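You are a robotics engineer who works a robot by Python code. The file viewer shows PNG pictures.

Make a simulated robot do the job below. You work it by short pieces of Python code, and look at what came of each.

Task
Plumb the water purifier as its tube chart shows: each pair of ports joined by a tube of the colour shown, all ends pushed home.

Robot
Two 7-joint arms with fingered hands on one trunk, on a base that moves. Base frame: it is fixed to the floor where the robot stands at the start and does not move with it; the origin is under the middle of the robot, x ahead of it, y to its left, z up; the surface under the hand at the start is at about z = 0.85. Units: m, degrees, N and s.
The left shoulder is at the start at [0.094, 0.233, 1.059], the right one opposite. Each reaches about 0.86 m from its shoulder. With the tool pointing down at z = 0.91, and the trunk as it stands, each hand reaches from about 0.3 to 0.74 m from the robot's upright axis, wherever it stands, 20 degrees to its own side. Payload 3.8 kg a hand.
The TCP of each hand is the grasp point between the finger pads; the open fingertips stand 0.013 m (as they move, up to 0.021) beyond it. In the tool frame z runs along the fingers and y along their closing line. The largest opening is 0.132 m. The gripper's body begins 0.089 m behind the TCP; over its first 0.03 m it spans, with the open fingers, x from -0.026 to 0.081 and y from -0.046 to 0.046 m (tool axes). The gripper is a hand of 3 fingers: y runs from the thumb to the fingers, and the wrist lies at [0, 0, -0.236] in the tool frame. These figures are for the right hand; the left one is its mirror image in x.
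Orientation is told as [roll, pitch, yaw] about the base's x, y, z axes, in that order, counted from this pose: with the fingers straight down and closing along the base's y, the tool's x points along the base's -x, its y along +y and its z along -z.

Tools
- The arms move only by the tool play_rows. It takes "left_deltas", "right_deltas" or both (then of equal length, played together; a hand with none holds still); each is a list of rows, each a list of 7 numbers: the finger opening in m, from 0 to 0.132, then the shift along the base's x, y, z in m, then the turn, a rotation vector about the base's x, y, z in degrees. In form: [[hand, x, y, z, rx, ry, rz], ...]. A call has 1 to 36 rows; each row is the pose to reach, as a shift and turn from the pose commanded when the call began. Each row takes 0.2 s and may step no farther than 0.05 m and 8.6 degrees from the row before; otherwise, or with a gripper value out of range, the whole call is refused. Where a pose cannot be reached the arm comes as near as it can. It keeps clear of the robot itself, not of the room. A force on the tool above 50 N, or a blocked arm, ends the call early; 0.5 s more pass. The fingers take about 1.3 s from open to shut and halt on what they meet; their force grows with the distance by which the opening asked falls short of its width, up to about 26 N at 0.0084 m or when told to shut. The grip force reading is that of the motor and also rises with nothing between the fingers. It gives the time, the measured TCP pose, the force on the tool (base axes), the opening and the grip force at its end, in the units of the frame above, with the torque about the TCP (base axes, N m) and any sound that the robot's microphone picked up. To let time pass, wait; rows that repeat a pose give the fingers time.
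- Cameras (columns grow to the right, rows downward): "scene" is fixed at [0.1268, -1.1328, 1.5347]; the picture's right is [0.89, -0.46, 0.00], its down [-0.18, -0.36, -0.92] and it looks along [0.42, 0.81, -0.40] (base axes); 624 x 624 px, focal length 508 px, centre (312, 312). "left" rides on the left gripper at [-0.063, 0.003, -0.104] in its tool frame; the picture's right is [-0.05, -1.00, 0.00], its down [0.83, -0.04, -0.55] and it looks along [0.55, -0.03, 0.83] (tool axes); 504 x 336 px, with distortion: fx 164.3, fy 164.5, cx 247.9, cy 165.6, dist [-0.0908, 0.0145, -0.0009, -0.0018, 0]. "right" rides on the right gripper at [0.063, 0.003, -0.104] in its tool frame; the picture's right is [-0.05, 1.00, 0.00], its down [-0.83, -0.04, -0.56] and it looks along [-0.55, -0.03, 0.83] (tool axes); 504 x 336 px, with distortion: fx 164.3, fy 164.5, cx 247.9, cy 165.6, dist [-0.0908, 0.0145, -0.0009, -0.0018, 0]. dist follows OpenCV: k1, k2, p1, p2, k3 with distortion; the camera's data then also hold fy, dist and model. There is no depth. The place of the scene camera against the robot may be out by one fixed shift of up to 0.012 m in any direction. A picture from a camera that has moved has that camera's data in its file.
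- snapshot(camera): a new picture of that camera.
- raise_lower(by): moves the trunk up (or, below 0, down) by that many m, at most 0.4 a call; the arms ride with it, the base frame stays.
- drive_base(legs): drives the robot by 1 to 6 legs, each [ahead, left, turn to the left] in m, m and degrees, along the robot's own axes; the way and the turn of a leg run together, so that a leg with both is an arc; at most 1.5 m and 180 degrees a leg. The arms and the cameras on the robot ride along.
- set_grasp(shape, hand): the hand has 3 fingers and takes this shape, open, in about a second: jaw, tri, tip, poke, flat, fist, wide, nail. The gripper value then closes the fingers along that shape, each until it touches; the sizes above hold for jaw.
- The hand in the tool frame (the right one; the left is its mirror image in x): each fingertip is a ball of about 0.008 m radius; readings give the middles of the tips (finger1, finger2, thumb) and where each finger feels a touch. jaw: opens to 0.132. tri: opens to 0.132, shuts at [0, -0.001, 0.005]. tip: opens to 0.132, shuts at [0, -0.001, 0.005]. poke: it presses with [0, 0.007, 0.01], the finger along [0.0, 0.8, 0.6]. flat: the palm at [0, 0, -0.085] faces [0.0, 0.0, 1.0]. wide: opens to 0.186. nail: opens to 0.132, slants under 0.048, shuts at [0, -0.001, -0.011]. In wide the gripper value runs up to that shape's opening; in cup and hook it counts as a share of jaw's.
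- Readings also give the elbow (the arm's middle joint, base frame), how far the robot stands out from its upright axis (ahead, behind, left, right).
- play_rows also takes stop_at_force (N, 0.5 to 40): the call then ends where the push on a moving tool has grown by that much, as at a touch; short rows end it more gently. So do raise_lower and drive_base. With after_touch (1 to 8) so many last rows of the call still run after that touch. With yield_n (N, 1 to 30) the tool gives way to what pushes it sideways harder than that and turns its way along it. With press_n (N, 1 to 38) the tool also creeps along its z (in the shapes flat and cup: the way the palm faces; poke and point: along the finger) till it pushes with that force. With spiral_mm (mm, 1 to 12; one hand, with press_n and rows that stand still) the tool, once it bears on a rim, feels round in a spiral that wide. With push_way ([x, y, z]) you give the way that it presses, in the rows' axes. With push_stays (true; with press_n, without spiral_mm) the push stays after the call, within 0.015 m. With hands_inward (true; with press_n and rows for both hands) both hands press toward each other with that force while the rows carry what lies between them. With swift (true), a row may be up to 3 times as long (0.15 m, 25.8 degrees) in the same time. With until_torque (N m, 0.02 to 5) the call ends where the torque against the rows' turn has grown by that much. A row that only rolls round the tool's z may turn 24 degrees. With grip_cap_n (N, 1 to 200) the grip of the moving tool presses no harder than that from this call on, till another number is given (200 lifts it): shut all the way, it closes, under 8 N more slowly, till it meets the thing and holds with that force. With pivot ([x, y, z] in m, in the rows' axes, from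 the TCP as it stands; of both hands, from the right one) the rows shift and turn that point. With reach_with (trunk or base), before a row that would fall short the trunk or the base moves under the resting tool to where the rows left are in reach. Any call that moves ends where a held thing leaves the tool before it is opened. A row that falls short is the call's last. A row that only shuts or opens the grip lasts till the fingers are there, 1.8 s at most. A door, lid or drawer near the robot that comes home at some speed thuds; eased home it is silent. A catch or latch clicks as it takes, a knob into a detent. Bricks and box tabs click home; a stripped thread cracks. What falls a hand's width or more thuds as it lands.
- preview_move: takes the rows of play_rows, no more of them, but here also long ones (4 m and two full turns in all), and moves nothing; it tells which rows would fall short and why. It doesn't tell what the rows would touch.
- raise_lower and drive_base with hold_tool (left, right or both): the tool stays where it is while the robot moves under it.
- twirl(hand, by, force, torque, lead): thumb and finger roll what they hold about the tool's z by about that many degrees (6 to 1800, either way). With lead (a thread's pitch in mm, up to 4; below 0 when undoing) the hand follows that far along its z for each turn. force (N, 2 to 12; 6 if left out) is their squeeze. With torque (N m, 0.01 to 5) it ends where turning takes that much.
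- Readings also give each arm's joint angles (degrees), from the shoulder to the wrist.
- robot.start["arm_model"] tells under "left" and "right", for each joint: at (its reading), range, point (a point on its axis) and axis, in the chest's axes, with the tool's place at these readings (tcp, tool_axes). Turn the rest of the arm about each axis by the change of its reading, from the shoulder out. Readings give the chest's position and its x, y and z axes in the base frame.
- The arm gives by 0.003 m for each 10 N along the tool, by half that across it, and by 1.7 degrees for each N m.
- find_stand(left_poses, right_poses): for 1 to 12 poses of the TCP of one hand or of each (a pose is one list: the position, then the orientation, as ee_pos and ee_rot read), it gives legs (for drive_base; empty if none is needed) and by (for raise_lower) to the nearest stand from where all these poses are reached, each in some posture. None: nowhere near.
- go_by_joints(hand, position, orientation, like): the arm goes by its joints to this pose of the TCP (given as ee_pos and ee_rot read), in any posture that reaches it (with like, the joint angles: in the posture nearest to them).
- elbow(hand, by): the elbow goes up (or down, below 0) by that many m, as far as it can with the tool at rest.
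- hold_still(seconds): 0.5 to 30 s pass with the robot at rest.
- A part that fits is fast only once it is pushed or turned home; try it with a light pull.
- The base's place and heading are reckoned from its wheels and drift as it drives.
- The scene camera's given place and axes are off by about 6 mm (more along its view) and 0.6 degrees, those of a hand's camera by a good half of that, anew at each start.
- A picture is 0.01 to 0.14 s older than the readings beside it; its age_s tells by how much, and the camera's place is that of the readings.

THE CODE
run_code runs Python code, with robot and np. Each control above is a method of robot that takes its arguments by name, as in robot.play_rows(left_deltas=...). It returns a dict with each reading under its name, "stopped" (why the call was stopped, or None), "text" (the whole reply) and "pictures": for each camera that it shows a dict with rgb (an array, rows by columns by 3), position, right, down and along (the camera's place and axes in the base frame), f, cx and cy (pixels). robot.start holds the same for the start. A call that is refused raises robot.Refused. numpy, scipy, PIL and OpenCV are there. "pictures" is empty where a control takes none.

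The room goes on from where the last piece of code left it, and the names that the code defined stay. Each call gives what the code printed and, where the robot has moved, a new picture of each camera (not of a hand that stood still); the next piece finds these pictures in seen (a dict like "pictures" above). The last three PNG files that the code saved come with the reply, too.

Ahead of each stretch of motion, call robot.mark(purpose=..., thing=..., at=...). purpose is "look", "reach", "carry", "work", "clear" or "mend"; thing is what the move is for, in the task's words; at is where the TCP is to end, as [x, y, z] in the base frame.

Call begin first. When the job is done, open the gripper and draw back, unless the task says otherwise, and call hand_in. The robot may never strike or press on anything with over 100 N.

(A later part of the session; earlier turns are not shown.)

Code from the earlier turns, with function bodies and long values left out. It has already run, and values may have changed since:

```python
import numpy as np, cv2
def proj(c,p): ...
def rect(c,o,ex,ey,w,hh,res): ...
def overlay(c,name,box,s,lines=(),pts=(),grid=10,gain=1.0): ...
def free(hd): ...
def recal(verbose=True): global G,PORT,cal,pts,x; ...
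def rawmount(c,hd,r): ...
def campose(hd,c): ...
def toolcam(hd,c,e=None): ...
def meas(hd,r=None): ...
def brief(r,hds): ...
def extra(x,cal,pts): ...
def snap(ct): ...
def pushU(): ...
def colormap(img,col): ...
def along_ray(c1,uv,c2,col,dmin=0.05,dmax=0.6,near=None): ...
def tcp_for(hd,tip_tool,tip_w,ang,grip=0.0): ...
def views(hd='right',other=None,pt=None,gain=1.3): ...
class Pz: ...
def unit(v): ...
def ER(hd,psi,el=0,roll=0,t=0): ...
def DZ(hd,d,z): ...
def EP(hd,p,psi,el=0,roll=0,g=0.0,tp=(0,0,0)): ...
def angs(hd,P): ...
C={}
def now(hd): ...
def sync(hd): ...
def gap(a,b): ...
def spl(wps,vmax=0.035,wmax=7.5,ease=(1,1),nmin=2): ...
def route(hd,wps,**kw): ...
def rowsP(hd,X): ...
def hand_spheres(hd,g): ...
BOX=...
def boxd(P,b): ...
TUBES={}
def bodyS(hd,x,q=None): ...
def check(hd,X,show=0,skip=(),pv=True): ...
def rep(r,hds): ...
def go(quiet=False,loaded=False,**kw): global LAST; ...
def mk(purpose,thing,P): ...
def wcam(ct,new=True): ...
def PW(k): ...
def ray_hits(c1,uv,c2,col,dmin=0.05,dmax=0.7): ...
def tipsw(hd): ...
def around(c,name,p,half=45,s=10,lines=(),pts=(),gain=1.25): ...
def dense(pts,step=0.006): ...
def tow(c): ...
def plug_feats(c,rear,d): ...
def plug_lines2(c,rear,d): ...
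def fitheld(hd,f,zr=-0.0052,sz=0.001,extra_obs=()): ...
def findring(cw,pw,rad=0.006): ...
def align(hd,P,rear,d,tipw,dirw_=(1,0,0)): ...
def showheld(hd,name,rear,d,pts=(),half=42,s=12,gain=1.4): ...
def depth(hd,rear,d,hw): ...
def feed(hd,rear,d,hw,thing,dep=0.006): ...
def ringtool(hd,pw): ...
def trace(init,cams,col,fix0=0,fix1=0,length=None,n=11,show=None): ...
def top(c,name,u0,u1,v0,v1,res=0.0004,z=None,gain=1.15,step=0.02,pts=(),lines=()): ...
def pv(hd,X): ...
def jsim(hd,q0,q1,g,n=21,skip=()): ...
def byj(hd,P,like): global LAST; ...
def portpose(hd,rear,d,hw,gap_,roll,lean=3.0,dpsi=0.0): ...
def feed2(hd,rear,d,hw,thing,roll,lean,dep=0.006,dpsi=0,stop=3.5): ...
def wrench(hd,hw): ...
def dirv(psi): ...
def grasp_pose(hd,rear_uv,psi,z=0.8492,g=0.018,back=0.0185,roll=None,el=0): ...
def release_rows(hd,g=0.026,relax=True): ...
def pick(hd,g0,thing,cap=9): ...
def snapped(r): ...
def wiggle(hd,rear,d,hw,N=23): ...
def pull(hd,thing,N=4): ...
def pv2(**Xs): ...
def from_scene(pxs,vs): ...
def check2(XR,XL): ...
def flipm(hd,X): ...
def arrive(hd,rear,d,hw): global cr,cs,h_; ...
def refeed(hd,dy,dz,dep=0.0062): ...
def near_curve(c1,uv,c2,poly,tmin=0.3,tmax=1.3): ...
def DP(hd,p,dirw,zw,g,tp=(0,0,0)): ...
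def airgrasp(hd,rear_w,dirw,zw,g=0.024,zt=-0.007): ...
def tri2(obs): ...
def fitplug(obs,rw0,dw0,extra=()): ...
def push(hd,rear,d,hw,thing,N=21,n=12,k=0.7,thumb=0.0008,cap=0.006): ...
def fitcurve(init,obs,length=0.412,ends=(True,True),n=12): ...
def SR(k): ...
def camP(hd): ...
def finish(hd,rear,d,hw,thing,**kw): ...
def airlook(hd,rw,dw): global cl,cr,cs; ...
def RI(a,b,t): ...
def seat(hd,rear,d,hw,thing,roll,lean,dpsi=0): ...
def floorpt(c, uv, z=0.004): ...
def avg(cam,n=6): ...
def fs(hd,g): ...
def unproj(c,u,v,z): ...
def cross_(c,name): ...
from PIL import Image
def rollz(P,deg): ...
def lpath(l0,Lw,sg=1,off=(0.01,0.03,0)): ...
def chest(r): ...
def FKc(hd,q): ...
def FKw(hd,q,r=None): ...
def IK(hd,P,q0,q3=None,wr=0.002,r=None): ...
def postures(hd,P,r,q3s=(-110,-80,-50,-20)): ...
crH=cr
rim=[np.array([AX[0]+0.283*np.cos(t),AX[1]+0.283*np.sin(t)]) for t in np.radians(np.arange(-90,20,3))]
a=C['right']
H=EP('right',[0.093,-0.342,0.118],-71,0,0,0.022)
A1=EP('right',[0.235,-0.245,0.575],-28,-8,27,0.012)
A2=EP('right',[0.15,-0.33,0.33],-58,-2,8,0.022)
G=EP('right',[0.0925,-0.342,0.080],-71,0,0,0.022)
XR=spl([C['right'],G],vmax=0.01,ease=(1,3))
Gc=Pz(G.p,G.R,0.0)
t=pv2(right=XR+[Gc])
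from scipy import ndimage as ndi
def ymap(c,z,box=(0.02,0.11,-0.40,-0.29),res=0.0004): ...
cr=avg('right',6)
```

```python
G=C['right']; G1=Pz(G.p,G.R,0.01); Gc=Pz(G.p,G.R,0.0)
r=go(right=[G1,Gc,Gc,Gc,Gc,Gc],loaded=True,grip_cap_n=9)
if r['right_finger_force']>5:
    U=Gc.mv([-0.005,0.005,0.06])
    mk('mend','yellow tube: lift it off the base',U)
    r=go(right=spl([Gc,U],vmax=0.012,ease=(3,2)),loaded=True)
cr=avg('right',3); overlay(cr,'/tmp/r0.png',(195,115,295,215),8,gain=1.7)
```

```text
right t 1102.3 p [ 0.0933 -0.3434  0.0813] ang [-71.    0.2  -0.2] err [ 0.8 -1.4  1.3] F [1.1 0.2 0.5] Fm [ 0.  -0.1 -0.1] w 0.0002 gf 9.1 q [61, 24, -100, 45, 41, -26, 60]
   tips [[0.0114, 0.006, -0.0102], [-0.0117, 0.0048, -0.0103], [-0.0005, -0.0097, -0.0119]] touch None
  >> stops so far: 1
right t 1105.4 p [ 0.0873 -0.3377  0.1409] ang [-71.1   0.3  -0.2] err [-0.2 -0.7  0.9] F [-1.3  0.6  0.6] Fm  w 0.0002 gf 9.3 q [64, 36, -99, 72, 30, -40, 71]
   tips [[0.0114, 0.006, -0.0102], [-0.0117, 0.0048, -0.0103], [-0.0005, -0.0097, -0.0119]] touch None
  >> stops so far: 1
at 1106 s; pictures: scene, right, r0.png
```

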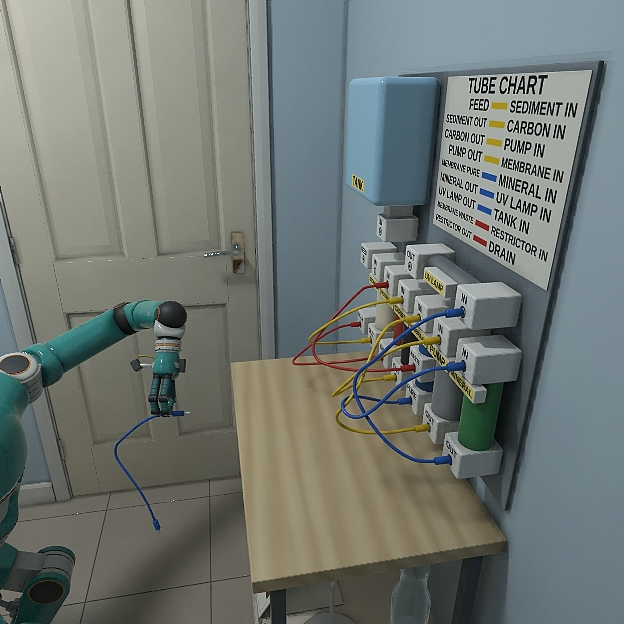

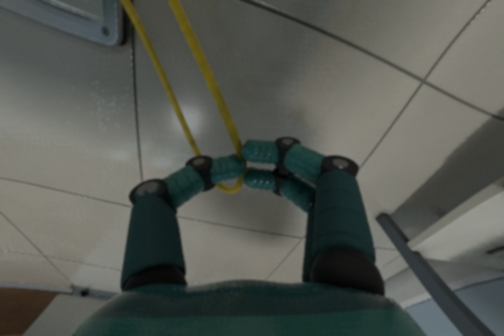

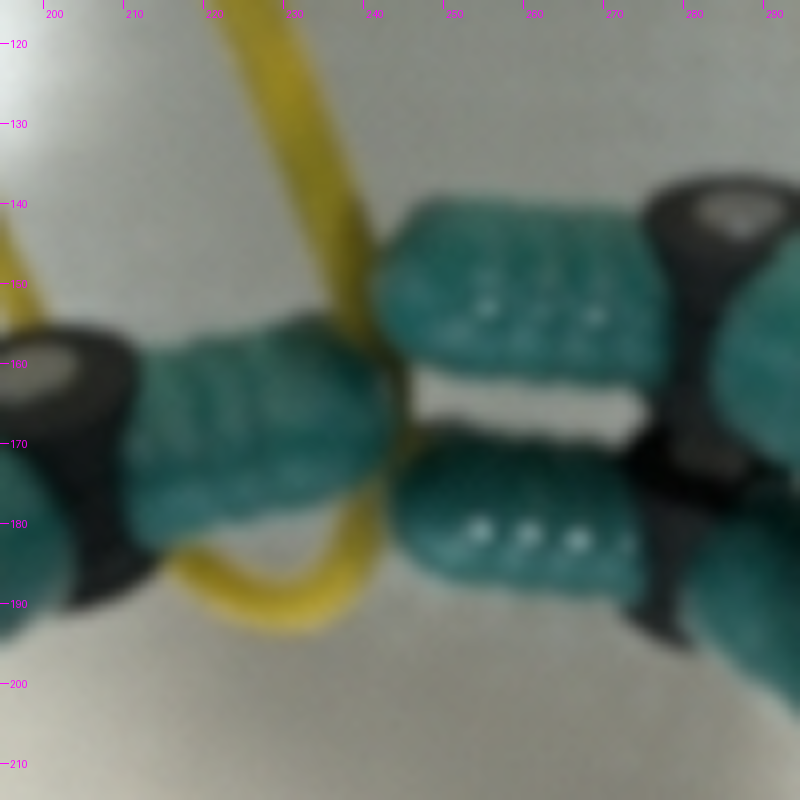

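```python
a=C['right']
B1_=EP('right',[0.10,-0.345,0.27],-73,0,0,0); B2_=EP('right',[0.20,-0.40,0.60],-85,0,0,0)
XR=spl([a,B1_,B2_],vmax=0.022,ease=(4,4))
t=pv2(right=XR); print(len(XR),t); flipm('right',XR)
if 'every row' in t:
    mk('carry','yellow tube: lift it off the base',B2_)
    r=go(right=XR,loaded=True)
cr=avg('right',3); overlay(cr,'/tmp/r0.png',(195,115,295,215),8,gain=1.5)
for k,v in TUBES.items():
    v=np.array(v); i=v[:,0].argmin(); print(k,np.round(v[i],3),np.round(v[0],3),np.round(v[-1],3))
```

```text
24 every row is in reach
right fingertips at the last pose, as now bent (base frame): [[0.092, -0.429, 0.61], [0.087, -0.452, 0.61], [0.075, -0.438, 0.611]]
flip margin 21 at 23
right t 1110.7 p [ 0.2013 -0.4     0.6005] ang [-85.1   0.    0. ] err [1.3 0.  0.5] F [0.7 0.2 0.4] Fm  w 0.0002 gf 8.6 q [102, 92, -78, 139, 80, -74, 69]
   tips [[0.0114, 0.006, -0.0102], [-0.0117, 0.0048, -0.0103], [-0.0005, -0.0097, -0.0119]] touch None
  >> stops so far: 1
B1 [ 0.63  -0.358  1.075] [ 0.753 -0.444  0.968] [ 0.751 -0.417  1.228]
Y1 [ 0.605 -0.338  1.01 ] [ 0.753 -0.354  0.968] [ 0.751 -0.263  1.149]
B3 [ 0.61  -0.36   1.037] [ 0.753 -0.263  0.968] [ 0.751 -0.443  1.149]
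Y2 [ 0.615 -0.282  1.016] [ 0.753 -0.173  0.968] [ 0.751 -0.354  1.149]
R1 [ 0.593 -0.163  1.047] [ 0.752 -0.082  1.149] [ 0.753 -0.263  1.054]
R2 [0.589 0.021 0.926] [ 0.753 -0.082  0.968] [0.751 0.099 0.968]
at 1112 s; pictures: scene, right, r0.png
```

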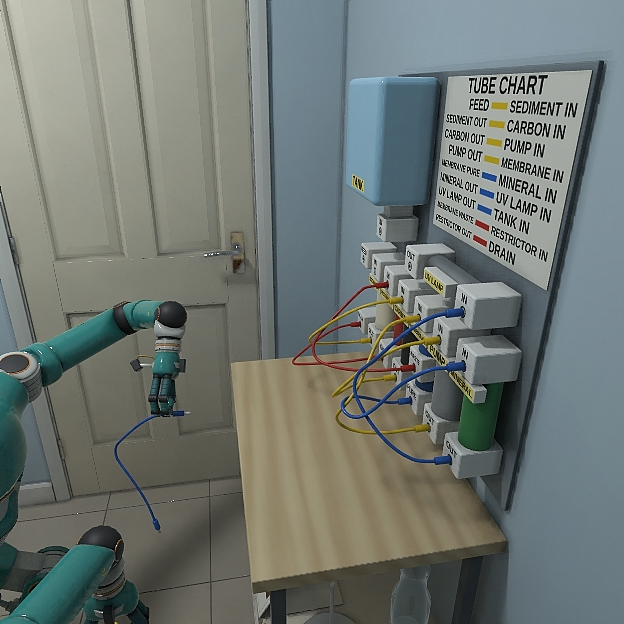

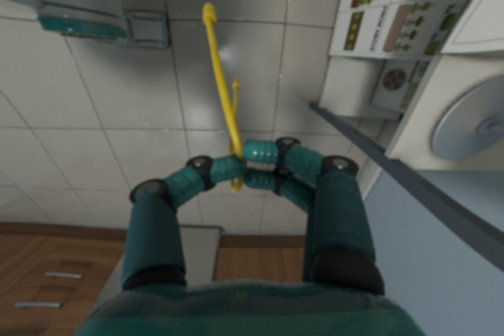

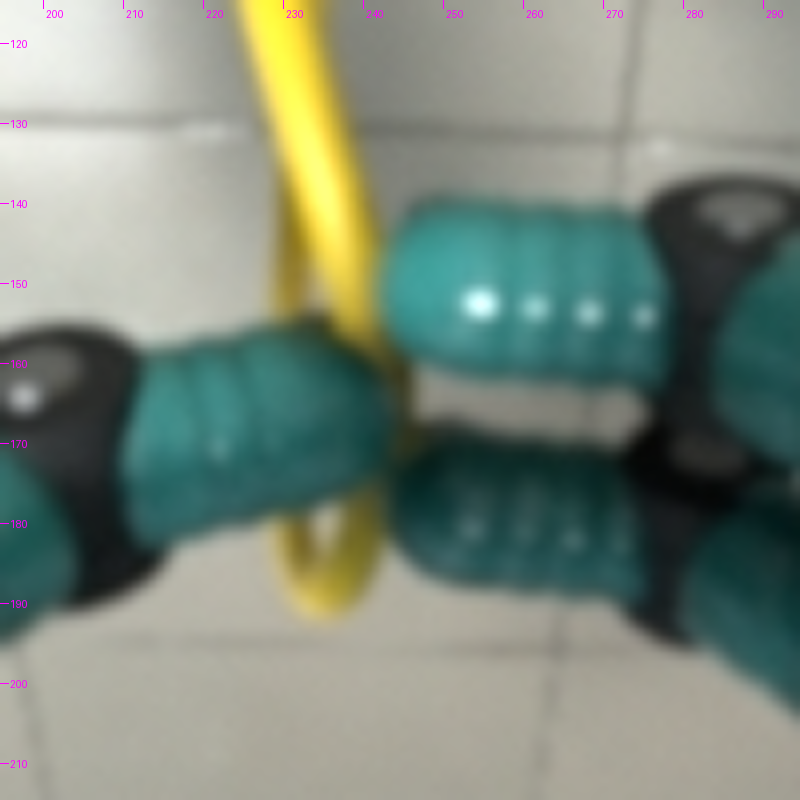

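```python
mk('carry','blue and yellow tubes: back up to the purifier',C['right'].mv([0,0,0.278]))
r=robot.raise_lower(by=0.278); LAST=r; print(r['text'])
for hd in ('left','right'):
    n_=now(hd); C[hd]=Pz(n_.p,n_.R,0.0); print(hd,n_.p,angs(hd,n_))
for cam in ('scene','left','right'):
    Image.fromarray(wcam(cam)['rgb'].astype(np.uint8)).save(f'/tmp/{cam}.png')
```

```text
clock: 1116.3
left_ee_pos: [0.2528, -0.1338, 1.1256]
left_ee_rot: [35.1, -0.1, 152.5]
left_contact_force: [-0.3, -0.3, -0.9]
left_moment: [-0.04, -0.06, 0.01]
left_gripper_width: 0.0
left_finger_force: 9.3
left_shape: nail
left_fingertips: [[-0.0123, 0.0044, -0.0102], [0.0125, 0.0051, -0.0107], [0.0004, -0.0106, -0.0113]]
left_joint angles: [91.4, 60.8, -55.7, 90.4, -57.0, 83.3, 131.6]
left_elbow: [0.1774, 0.2366, 1.2318]
right_ee_pos: [0.083, -0.4384, 0.8765]
right_ee_rot: [-0.1, 0.1, -100.6]
right_contact_force: [-0.3, -0.3, -0.1]
right_moment: [-0.02, -0.02, 0.02]
right_gripper_width: 0.0002
right_finger_force: 9.3
right_shape: nail
right_fingertips: [[0.0114, 0.006, -0.0102], [-0.0117, 0.0048, -0.0103], [-0.0005, -0.0097, -0.0119]]
right_joint angles: [63.5, 71.0, -60.4, 119.6, 80.5, -84.5, 56.9]
right_elbow: [-0.1389, -0.6351, 1.1476]
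trunk travel left (down, up): [-0.474, 0.008]
robot x, y, heading: [-0.2217, -0.0977, -15.9]
stands out: [0.549, 0.28, 0.498, 0.562]
chest position: [-0.23, -0.0914, 1.1773]
chest axes: [[0.9505, -0.2665, -0.1601], [0.2699, 0.9629, -0.0001], [0.1542, -0.0432, 0.9871]]
stops so far: 1
left [ 0.2788 -0.0608  1.1264] [-12.0005  -0.1119 -35.1095]
right [ 0.2    -0.3991  0.8775] [-85.0097  -0.0537   0.05  ]
at 1117 s; pictures: scene, right, left, scene.png, left.png, right.png
```

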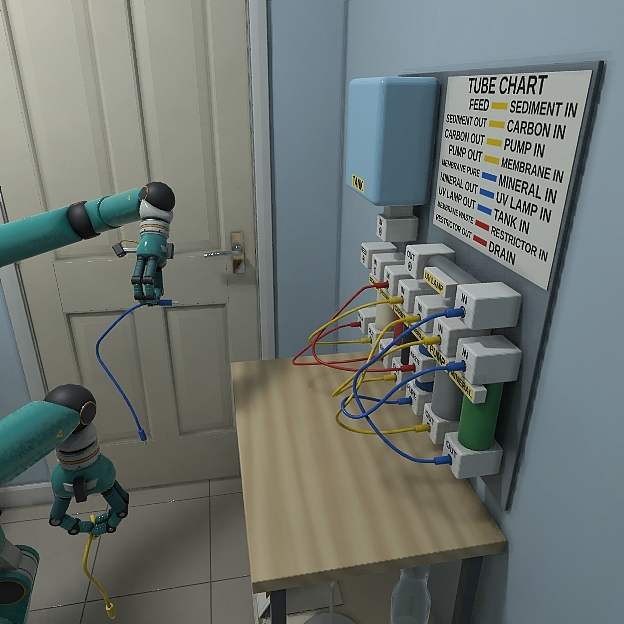

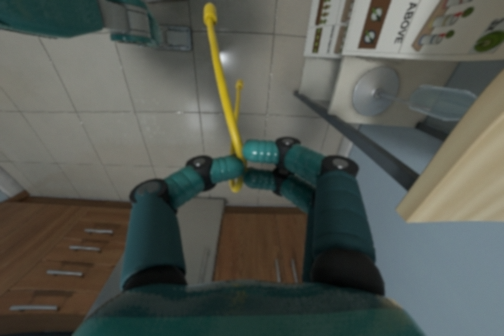

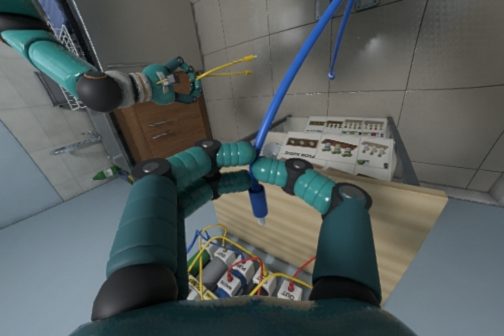

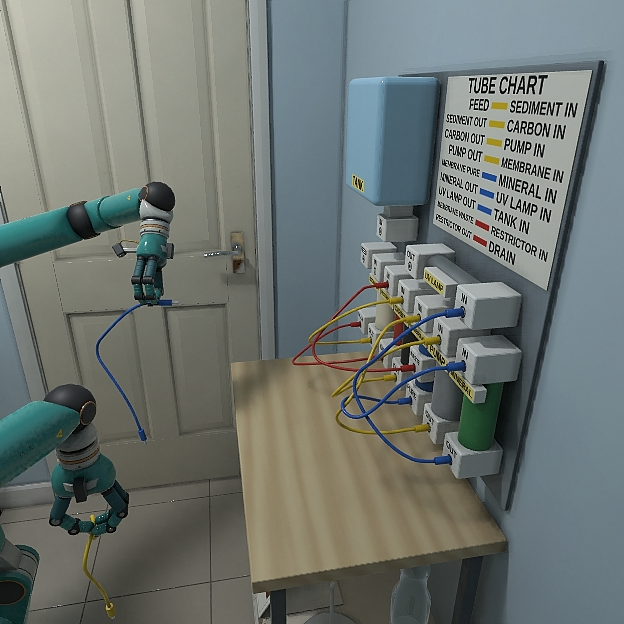

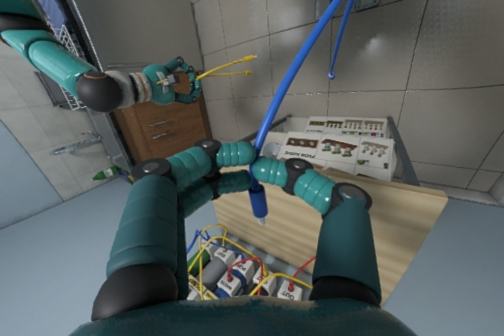

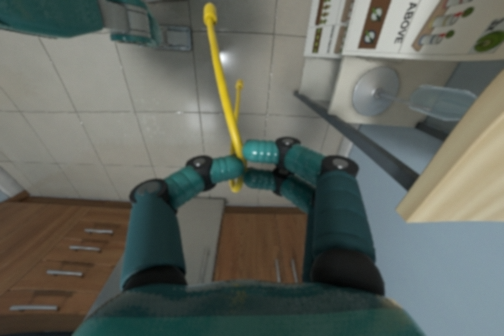

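```python
cl=avg('left',3); cr=avg('right',3); cs=avg('scene',2)
y1=tri2([(cr,(209,14)),(cl,(250,58))]); y2=tri2([(cr,(239,85)),(cl,(247,72.5))]); b2=tri2([(cl,(331,75)),(cs,(142.5,436))])
print(y1,y2,b2)
print('y1',y1[0]-now('right').p,'y2',y2[0]-now('right').p,'b',b2[0]-now('left').p)
print({k:(np.round(PW(k),4)) for k in ('feed','sed_in','uv_out','tank_in','uv_in','res_in','car_in')})
print(BOX)
overlay(cl,'/tmp/l.png',(170,20,370,120),5,gain=1.3)
```

```text
(array([ 0.1588, -0.2929,  0.7597]), [[0.1, -0.0], [-0.0, -0.1]]) (array([ 0.1878, -0.376 ,  0.6639]), [[0.1, 0.0], [-0.0, -0.1]]) (array([ 0.226 , -0.0655,  0.8085]), [[-0.1, -0.6], [0.8, -0.2]])
y1 [-0.0413  0.1062 -0.1178] y2 [-0.0122  0.0231 -0.2137] b [-0.0528 -0.0047 -0.3179]
{'feed': array([0.7781, 0.0987, 1.1488]), 'sed_in': array([0.7782, 0.0082, 1.1488]), 'uv_out': array([ 0.7784, -0.198 ,  1.2284]), 'tank_in': array([ 0.7782, -0.0116,  1.2476]), 'uv_in': array([ 0.7786, -0.4177,  1.2284]), 'res_in': array([ 0.7783, -0.0823,  1.1488]), 'car_in': array([ 0.7784, -0.1728,  1.1488])}
{'table': ([0.437, -0.52, 0.8], [0.856, 0.16, 0.8503]), 'unit': ([0.777, -0.488, 0.95], [0.9, 0.128, 1.183]), 'uv': ([0.777, -0.447, 1.18], [0.9, -0.168, 1.263]), 'tin': ([0.777, -0.04, 1.18], [0.9, 0.018, 1.32]), 'tank': ([0.738, -0.118, 1.31], [0.9, 0.14, 1.62]), 'wall': ([0.852, -2, 0], [1.2, 2, 3])}
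at 1117 s; pictures: l.png
```

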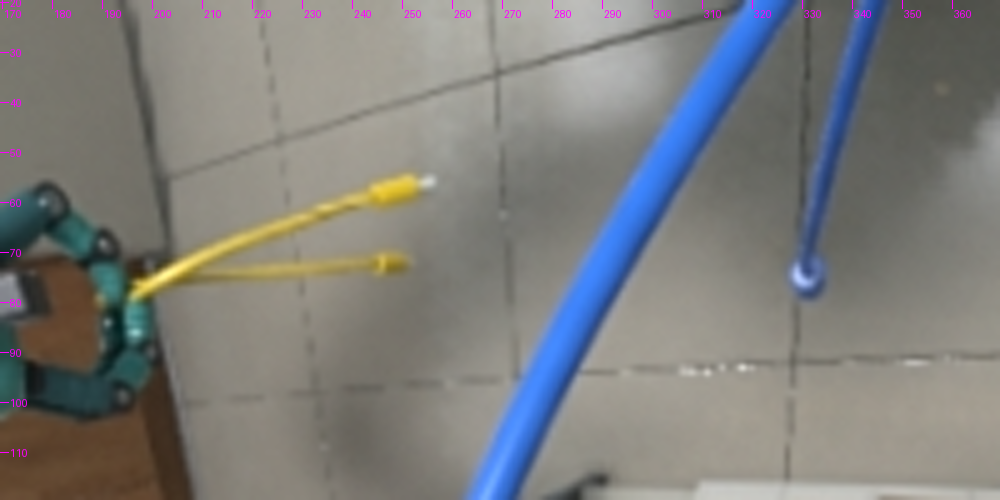

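```python
l0=C['left']; a=C['right']
Lh=EP('left',[0.165,-0.02,1.275],-12,0,-45,0); Rh=EP('right',[0.16,-0.30,1.125],-112,0,0,0)
for rl in (0,):
    XL=spl([l0,Lh],vmax=0.02,ease=(3,3)); XR=spl([a,EP('right',[0.19,-0.36,1.02],-98,0,0,0),Rh],vmax=0.025,ease=(3,3))
    n=max(len(XL),len(XR)); XL=XL+[XL[-1]]*(n-len(XL)); XR=XR+[XR[-1]]*(n-len(XR))
    t=pv2(right=XR,left=XL); print(n,t); check2(XR,XL); flipm('left',XL); flipm('right',XR)
for hd,X in (('left',XL),('right',XR)):
    q=LAST[hd+'_joint angles']
    for P in X: q,e,el=IK(hd,P,q)
    print(hd,np.round(q),np.round(el,2))
```

```text
13 every row is in reach
left fingertips at the last pose, as now bent (base frame): [[0.145, -0.054, 1.286], [0.166, -0.066, 1.287], [0.161, -0.049, 1.276]]
right fingertips at the last pose, as now bent (base frame): [[0.085, -0.328, 1.136], [0.069, -0.346, 1.136], [0.065, -0.327, 1.137]]
arm gap min 0.191 at 12
flip margin 28 at 11
flip margin 36 at 4
left [ 96.  78. -42. 102. -36.  87. 141.] [0.04 0.33 1.28]
right [  98.   63.  -51.  119.  113. -107.  105.] [ 0.1  -0.58  1.27]
at 1117 s; pictures: scene
```

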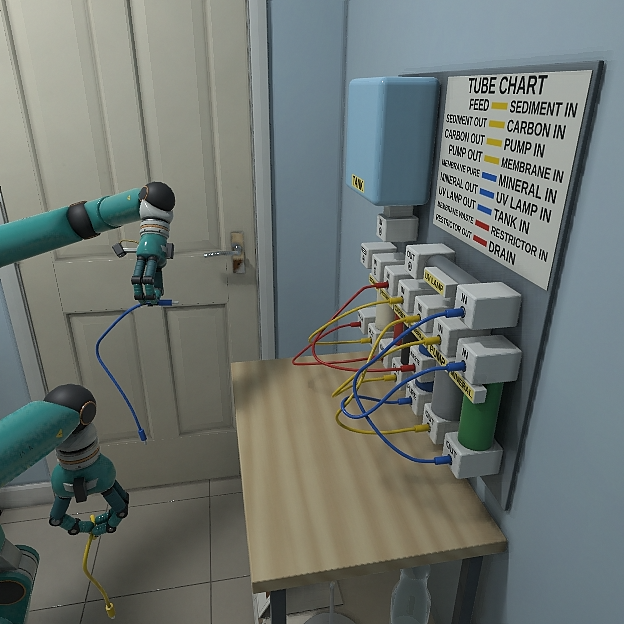

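```python
mk('carry','blue and yellow tubes: back to the purifier',Rh.mv([0.372,0,0]))
r=go(right=XR,left=XL,loaded=True)
if r['stopped'] is None and r['right_finger_force']>7 and r['left_finger_force']>7:
    r=robot.drive_base(legs=[[0.372,0.005,0.0]]); LAST=r; print(r['text'])
    for hd in ('left','right'):
        n_=now(hd); C[hd]=Pz(n_.p,n_.R,0.0); print(hd,n_.p,angs(hd,n_))
```

```text
left t 1119.6 p [ 0.1639 -0.021   1.2773] ang [-12.   -0.1 -44.6] err [-1.1 -1.   2.3] F [-0.2  0.2 -1. ] Fm  w 0.0 gf 8.8 q [96, 78, -42, 102, -36, 87, 142]
   tips [[-0.0123, 0.0044, -0.0102], [0.0125, 0.0051, -0.0107], [0.0004, -0.0106, -0.0113]] touch None
right t 1119.6 p [ 0.1595 -0.3015  1.1254] ang [-111.7    0.2   -0.1] err [-0.5 -1.5  0.4] F [ 0.7 -0.4  0. ] Fm  w 0.0002 gf 8.7 q [102, 65, -57, 119, 114, -103, 103]
   tips [[0.0125, 0.0054, -0.0089], [-0.0117, 0.0048, -0.0103], [-0.0005, -0.0097, -0.0119]] touch None
  >> stops so far: 1
clock: 1134.6
left_ee_pos: [0.5037, -0.1582, 1.2757]
left_ee_rot: [44.7, 0.0, 152.4]
left_contact_force: [-0.7, 0.2, 0.2]
left_moment: [-0.01, -0.04, -0.01]
left_gripper_width: 0.0
left_finger_force: 8.5
left_shape: nail
left_fingertips: [[-0.0123, 0.0044, -0.0102], [0.0125, 0.0051, -0.0107], [0.0004, -0.0106, -0.0113]]
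left_joint angles: [95.8, 77.6, -42.4, 101.8, -36.3, 87.1, 141.6]
left_elbow: [0.4722, 0.2153, 1.2812]
right_ee_pos: [0.4241, -0.4274, 1.1253]
right_ee_rot: [0.0, -0.3, -127.2]
right_contact_force: [-0.6, -0.2, -1.2]
right_moment: [0.0, 0.01, -0.02]
right_gripper_width: 0.0002
right_finger_force: 9.0
right_shape: nail
right_fingertips: [[0.0125, 0.0054, -0.0089], [-0.0117, 0.0048, -0.0103], [-0.0005, -0.0097, -0.0119]]
right_joint angles: [102.0, 65.4, -56.7, 119.1, 114.4, -102.9, 102.7]
right_elbow: [0.2826, -0.6767, 1.2863]
trunk travel left (down, up): [-0.474, 0.007]
robot x, y, heading: [0.1321, -0.192, -15.8]
stands out: [0.44, 0.28, 0.557, 0.497]
chest position: [0.1209, -0.1865, 1.178]
chest axes: [[0.951, -0.2654, -0.1584], [0.2687, 0.9632, -0.0002], [0.1526, -0.0423, 0.9874]]
stops so far: 1
left [ 0.5291 -0.0163  1.2769] [-11.8792  -0.0605 -44.6648]
right [ 0.5239 -0.2982  1.1265] [-111.5791    0.3118   -0.0854]
at 1136 s; pictures: scene, right, left
```

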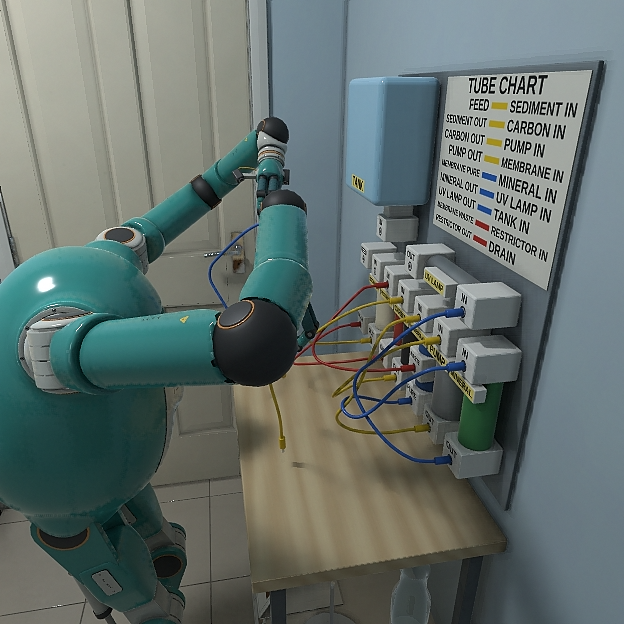

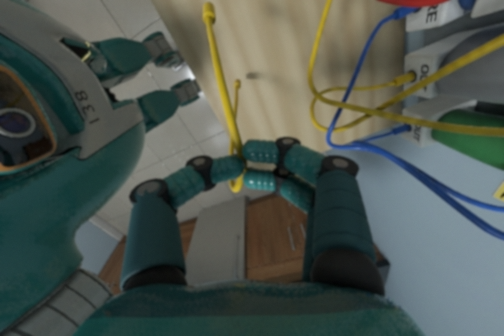

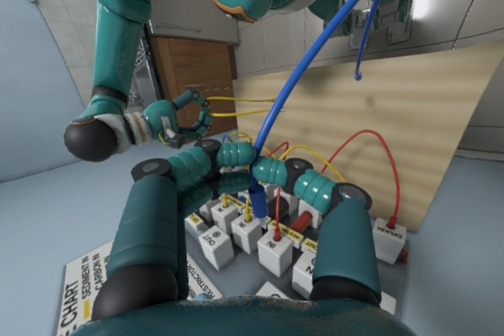

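```python
cl=avg('left',5); cr=avg('right',5)
names=[k for k in (PORTS if 'PORTS' in globals() else [])]; print(names)
pts=[PW(k) for k in ('feed','sed_in','uv_out','tank_in','uv_in','res_in','car_in')]
try: pts=[PW(k) for k in names] or pts
except Exception as e: print(e)
overlay(cl,'/tmp/l.png',(180,120,420,320),4,gain=1.2,lines=[np.array(v) for v in TUBES.values()],pts=pts)
overlay(cr,'/tmp/r.png',(280,0,504,220),4,gain=1.2,lines=[np.array(v) for v in TUBES.values()],pts=pts)
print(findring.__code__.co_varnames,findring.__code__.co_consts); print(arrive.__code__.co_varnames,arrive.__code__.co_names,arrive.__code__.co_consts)
```

```text
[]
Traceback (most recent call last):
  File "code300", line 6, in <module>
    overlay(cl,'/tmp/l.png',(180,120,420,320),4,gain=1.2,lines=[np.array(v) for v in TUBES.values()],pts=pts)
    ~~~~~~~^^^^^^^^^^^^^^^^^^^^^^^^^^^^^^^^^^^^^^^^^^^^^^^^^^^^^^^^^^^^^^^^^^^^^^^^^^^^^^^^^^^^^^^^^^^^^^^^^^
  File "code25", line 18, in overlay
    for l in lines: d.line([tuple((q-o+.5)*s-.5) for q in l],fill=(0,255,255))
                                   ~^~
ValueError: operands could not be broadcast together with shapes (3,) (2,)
at 1136 s; pictures: l.png
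```

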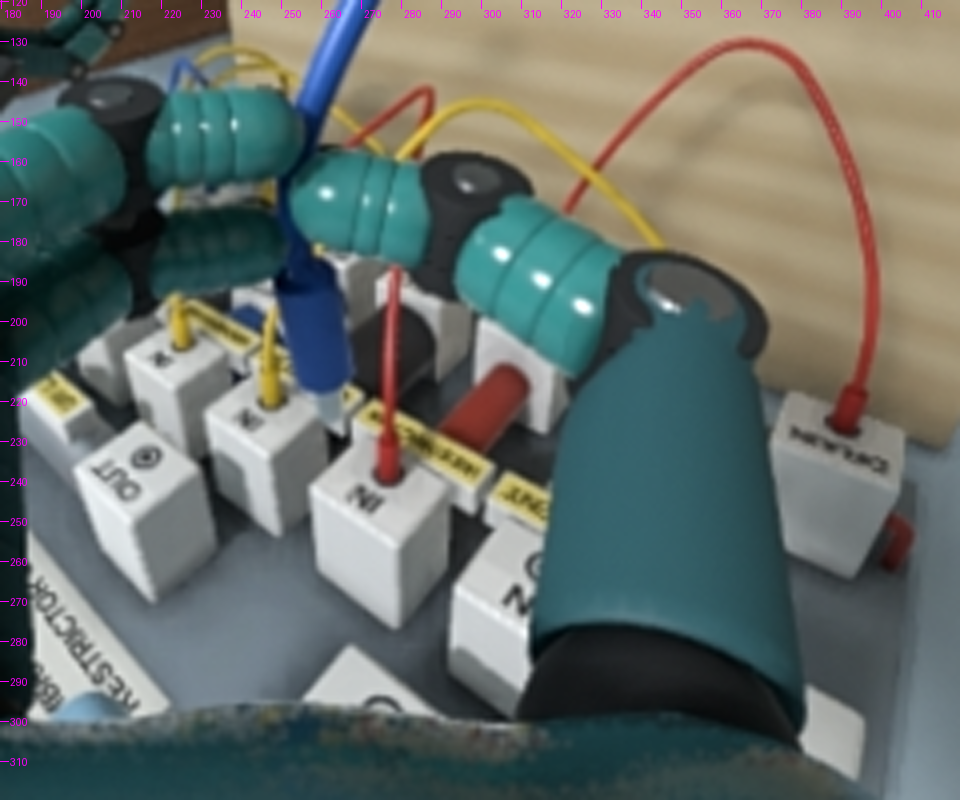

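```python
def P2(c,p): return np.ravel(proj(c,np.array(p)))
def L2(c,l): return [P2(c,p) for p in l]
allp=[PW(k) for k in ('feed','sed_in','uv_out','tank_in','uv_in','res_in','car_in')]+[np.array([0.7784,v[0][1],v[0][2]]) for v in TUBES.values()]+[np.array([0.7784,v[-1][1],v[-1][2]]) for v in TUBES.values()]
overlay(cl,'/tmp/l.png',(180,120,420,320),4,gain=1.2,lines=[L2(cl,v) for v in TUBES.values()],pts=L2(cl,allp))
overlay(cr,'/tmp/r.png',(280,0,504,220),4,gain=1.2,lines=[L2(cr,v) for v in TUBES.values()],pts=L2(cr,allp))
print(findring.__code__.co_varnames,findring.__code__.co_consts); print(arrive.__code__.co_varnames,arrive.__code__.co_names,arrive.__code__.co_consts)
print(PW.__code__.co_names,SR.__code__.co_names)
```

```text
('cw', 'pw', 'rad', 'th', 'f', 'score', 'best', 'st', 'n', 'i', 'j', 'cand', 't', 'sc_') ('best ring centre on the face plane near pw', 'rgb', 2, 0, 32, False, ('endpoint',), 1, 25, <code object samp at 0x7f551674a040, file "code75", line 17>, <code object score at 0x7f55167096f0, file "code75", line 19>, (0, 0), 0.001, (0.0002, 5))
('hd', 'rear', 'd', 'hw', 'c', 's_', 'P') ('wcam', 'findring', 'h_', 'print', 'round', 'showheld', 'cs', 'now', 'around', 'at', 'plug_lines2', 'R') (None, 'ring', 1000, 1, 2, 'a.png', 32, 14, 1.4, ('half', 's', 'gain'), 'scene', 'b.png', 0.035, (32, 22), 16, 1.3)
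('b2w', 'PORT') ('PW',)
at 1136 s; pictures: l.png, r.png
```

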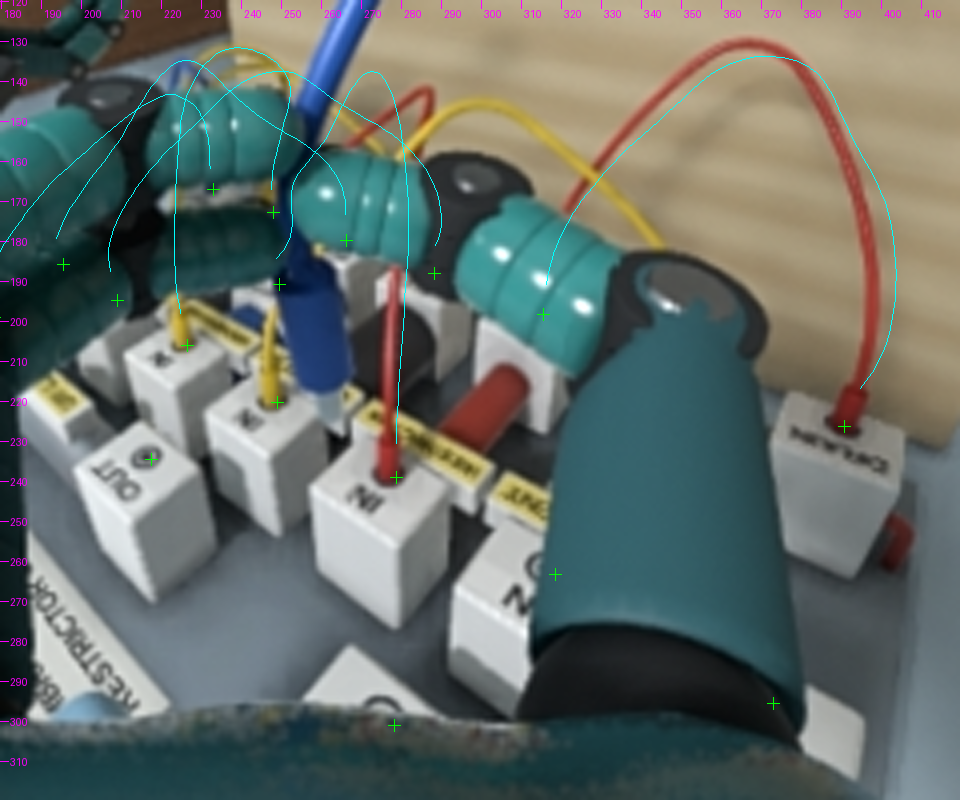

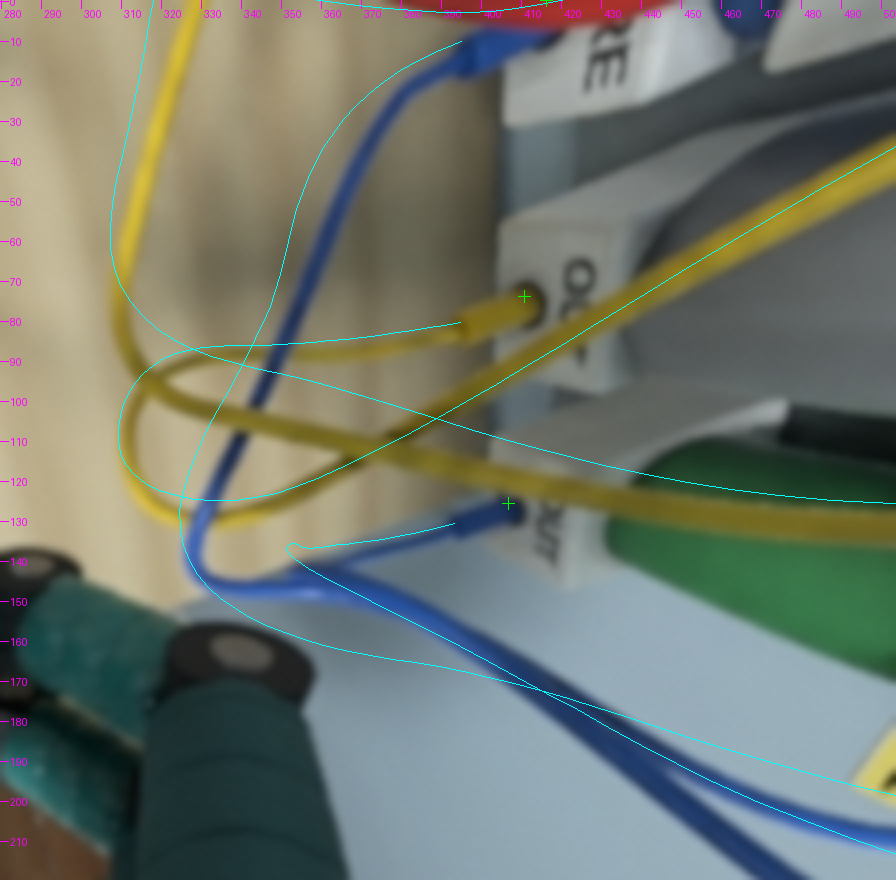

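```python
a=C['right']
Wp=[a,EP('right',[0.518,-0.275,1.085],-112,0,4,0),EP('right',[0.512,-0.315,1.0],-112,0,8,0),EP('right',[0.514,-0.358,0.915],-112,0,10,0),EP('right',[0.53,-0.378,0.872],-112,0,10,0),EP('right',[0.545,-0.38,0.856],-112,0,10,0)]
XR=spl(Wp,vmax=0.018,ease=(2,3)); print(len(XR),np.round(Wp[-1].R[:,2],2)); print(check('right',XR)); check2(XR,[C['left']]*len(XR)); flipm('right',XR)
```

```text
20 [ 0.16 -0.07 -0.98]
right rows 20 margin 5 ikerr 0.0 q end [80, 72, -88, 130, 67, -73, 103] {'table': (0.007, 19, 18)}
   every row is in reach
True
arm gap min 0.183 at 2
flip margin 38 at 16
at 1136 s; pictures: scene
```

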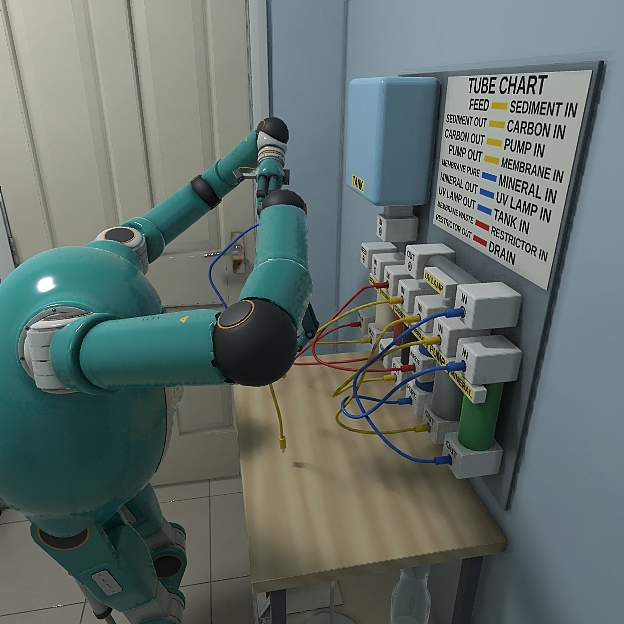

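```python
Wp=[a,EP('right',[0.518,-0.296,1.085],-112,0,4,0),EP('right',[0.512,-0.325,1.0],-112,0,8,0),EP('right',[0.514,-0.362,0.92],-112,0,10,0),EP('right',[0.54,-0.378,0.875],-112,0,10,0)]
XR=spl(Wp,vmax=0.018,ease=(2,3))
mk('carry','yellow tube: lay it on the table',Wp[-1])
r=go(right=XR,loaded=True)
cl=avg('left',3); top(cl,'/tmp/t.png',0.42,0.70,-0.5,-0.1,0.0005,step=0.04)
```

```text
right t 1140.3 p [ 0.5407 -0.3773  0.8745] ang [-112.1   -0.1   10.1] err [ 0.7  0.7 -0.5] F [ 0.8  0.4 -0.4] Fm  w 0.0002 gf 8.9 q [72, 72, -74, 132, 68, -80, 101]
   tips [[0.0125, 0.0054, -0.0089], [-0.0117, 0.0048, -0.0103], [-0.0005, -0.0097, -0.0119]] touch None
  >> stops so far: 1
at 1142 s; pictures: scene, right, t.png
```

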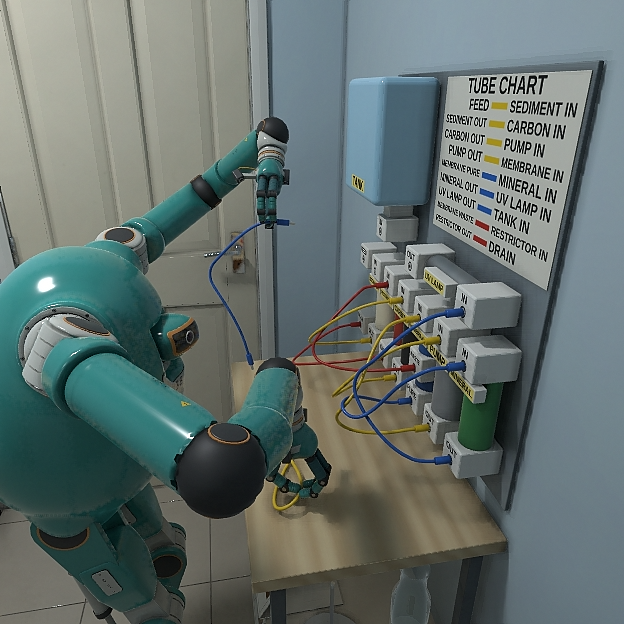

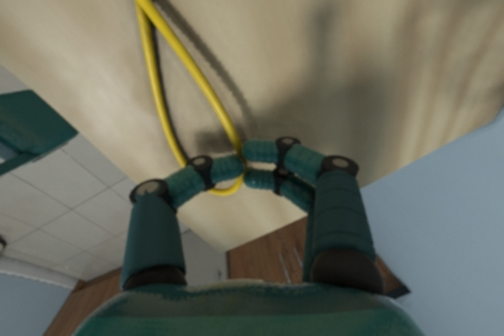

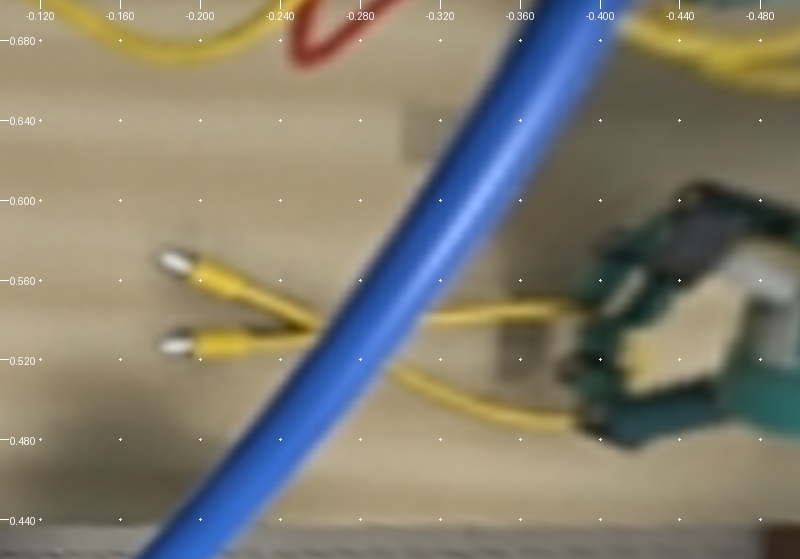

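```python
a=C['right']
D1=EP('right',[0.549,-0.379,0.858],-112,0,10,0); D2=Pz(D1.p,D1.R,0.012); D3=Pz(D1.p+[0,0,0.002],D1.R,0.02)
U1=EP('right',[0.543,-0.378,0.885],-110,0,10,0.022); U2=EP('right',[0.505,-0.36,0.93],-85,0,15,0.026); U3=EP('right',[0.475,-0.27,0.985],-10,-15,55,0.026)
Rw=DP('right',[0.485,-0.17,0.99],[0.3,-0.05,-0.95],[-0.15,0.95,-0.15],0.026)
XA=spl([a,D1],vmax=0.008)+[D2,D3,D3]
XB=spl([D3,U1,U2,U3,Rw],vmax=0.03,wmax=8,ease=(3,2))
print(len(XA),len(XB)); print(check('right',XA+XB)); check2(XA+XB,[C['left']]*len(XA+XB)); flipm('right',XA+XB)
q=LAST['right_joint angles']
for i,P in enumerate(XA+XB):
    q,e,el=IK('right',P,q)
    if i%5==0 or i==len(XA+XB)-1: print(i,np.round(q),np.round(el,2),np.round(P.at([0,0,-0.236]),2))
```

```text
7 22
right rows 29 margin 2 ikerr 0.0252 q end [21, 37, -18, 119, 114, -66, 11] {'table': (0.008, 4, 18)}
   right hand would fall short: row 11, 12, 13, 14, 15, 16, 17, 18, 19, 20, 21, 22, 23 (row 11: joint 4 at its end (1 is at the shoulder); short by 0.005 m and 2.0 degrees; another posture of the arm reaches the last pose; with reach_with the robot looks for a place from which the rows are in reach)
False
arm gap min 0.299 at 28
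flip margin 11 at 17
0 [ 72.  72. -74. 132.  68. -80. 101.] [ 0.41 -0.64  1.17] [ 0.5  -0.36  1.1 ]
5 [ 71.  71. -75. 130.  66. -79. 100.] [ 0.41 -0.64  1.16] [ 0.51 -0.36  1.09]
10 [ 75.  80. -71. 145.  70. -77.  85.] [ 0.38 -0.66  1.21] [ 0.45 -0.37  1.15]
15 [ 70.  99. -70. 150.  77. -42.  42.] [ 0.29 -0.69  1.25] [ 0.42 -0.43  1.16]
20 [ 56.  93. -62. 137. 134. -31. -41.] [ 0.3  -0.69  1.21] [ 0.47 -0.47  1.12]
25 [ 52.  75. -63. 124. 155. -37. -34.] [ 0.36 -0.67  1.13] [ 0.52 -0.43  1.05]
28 [ 50.  67. -63. 120. 162. -36. -29.] [ 0.37 -0.65  1.09] [ 0.53 -0.4   1.01]
at 1142 s; pictures: scene
```

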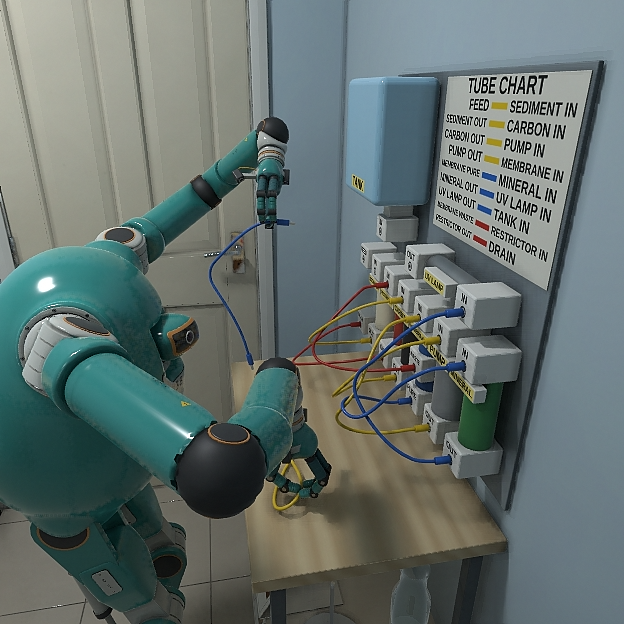

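```python
U1=EP('right',[0.543,-0.378,0.885],-110,0,7,0.022); U2=EP('right',[0.522,-0.335,0.925],-85,-5,4,0.026); U3=EP('right',[0.495,-0.235,0.97],-35,-30,30,0.026)
Rw=DP('right',[0.487,-0.14,0.99],[0.3,-0.05,-0.95],[-0.2,0.95,-0.15],0.026)
XB=spl([D3,U1,U2,U3,Rw],vmax=0.03,wmax=8,ease=(3,2))
print(len(XA),len(XB)); ok=check('right',XA+XB); check2(XA+XB,[C['left']]*len(XA+XB)); flipm('right',XA+XB)
q=LAST['right_joint angles']
for i,P in enumerate(XA+XB):
    q,e,el=IK('right',P,q)
    if i%4==0 or i==len(XA+XB)-1: print(i,np.round(q),np.round(el,2),np.round(P.at([0,0,-0.236]),2),np.round(camP('right') is None))
```

```text
7 18
right rows 25 margin 7 ikerr 0.0 q end [33, 46, -35, 117, 123, -52, 5] {'table': (0.008, 4, 18)}
   every row is in reach
arm gap min 0.282 at 24
flip margin 30 at 15
0 [ 72.  72. -74. 132.  68. -80. 101.] [ 0.41 -0.64  1.17] [ 0.5  -0.36  1.1 ] 0.0
4 [ 71.  71. -75. 130.  66. -79. 100.] [ 0.41 -0.64  1.16] [ 0.51 -0.36  1.09] 0.0
8 [ 74.  75. -72. 132.  75. -78.  90.] [ 0.4  -0.64  1.19] [ 0.51 -0.37  1.13] 0.0
12 [ 75.  77. -67. 136.  87. -70.  63.] [ 0.4  -0.65  1.2 ] [ 0.5  -0.37  1.17] 0.0
16 [ 67.  79. -60. 135. 100. -53.  29.] [ 0.38 -0.66  1.19] [ 0.5  -0.39  1.16] 0.0
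20 [ 52.  68. -52. 125. 124. -45.   3.] [ 0.38 -0.65  1.11] [ 0.53 -0.39  1.09] 0.0
24 [ 41.  55. -47. 117. 137. -43.  -5.] [ 0.37 -0.62  1.02] [ 0.54 -0.37  1.02] 0.0
at 1142 s; pictures: scene
```

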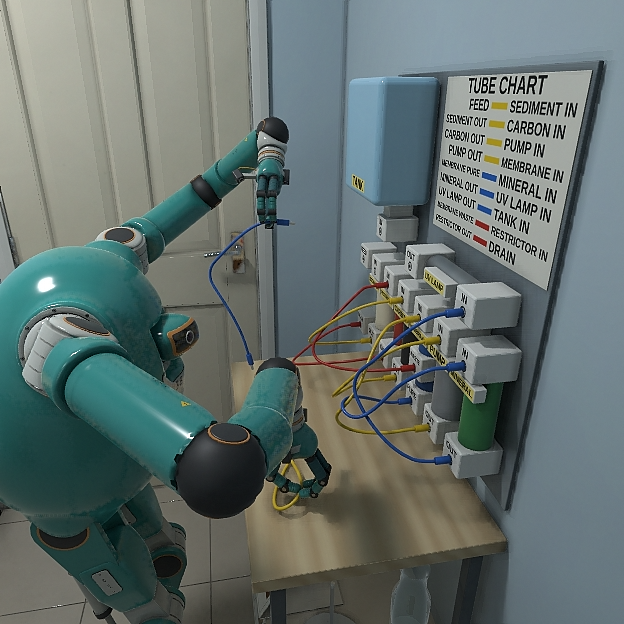

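```python
cs0=avg('scene',3)
mk('carry','yellow tube: lay it on the table',D1)
r=go(right=XA,loaded=True)
mk('reach','blue tube: free end',Rw)
r=go(right=XB,loaded=True)
cl=avg('left',5); cr=avg('right',5)
top(cl,'/tmp/t.png',0.42,0.70,-0.5,-0.1,0.0005,step=0.04)
overlay(cl,'/tmp/l.png',(335,50,385,100),14,gain=1.2)
overlay(cr,'/tmp/r.png',(220,90,280,160),12,gain=1.2)
```

```text
right t 1143.7 p [ 0.55   -0.3785  0.8582] ang [-112.2   -0.1   10.1] err [ 1.   0.5 -1.8] F [-0.8 -0.8  0.3] Fm  w 0.0189 gf 0.1 q [70, 71, -75, 130, 66, -79, 100]
  >> stops so far: 1
right t 1147.8 p [ 0.4885 -0.1397  0.9883] ang [ -9.2 -72.6  67.4] err [ 1.5  0.3 -1.7] F [-0.1 -0.7 -0.4] Fm  w 0.025 gf 0.0 q [42, 56, -49, 117, 139, -42, -8]
  >> stops so far: 1
at 1148 s; pictures: scene, right, t.png, l.png, r.png
```

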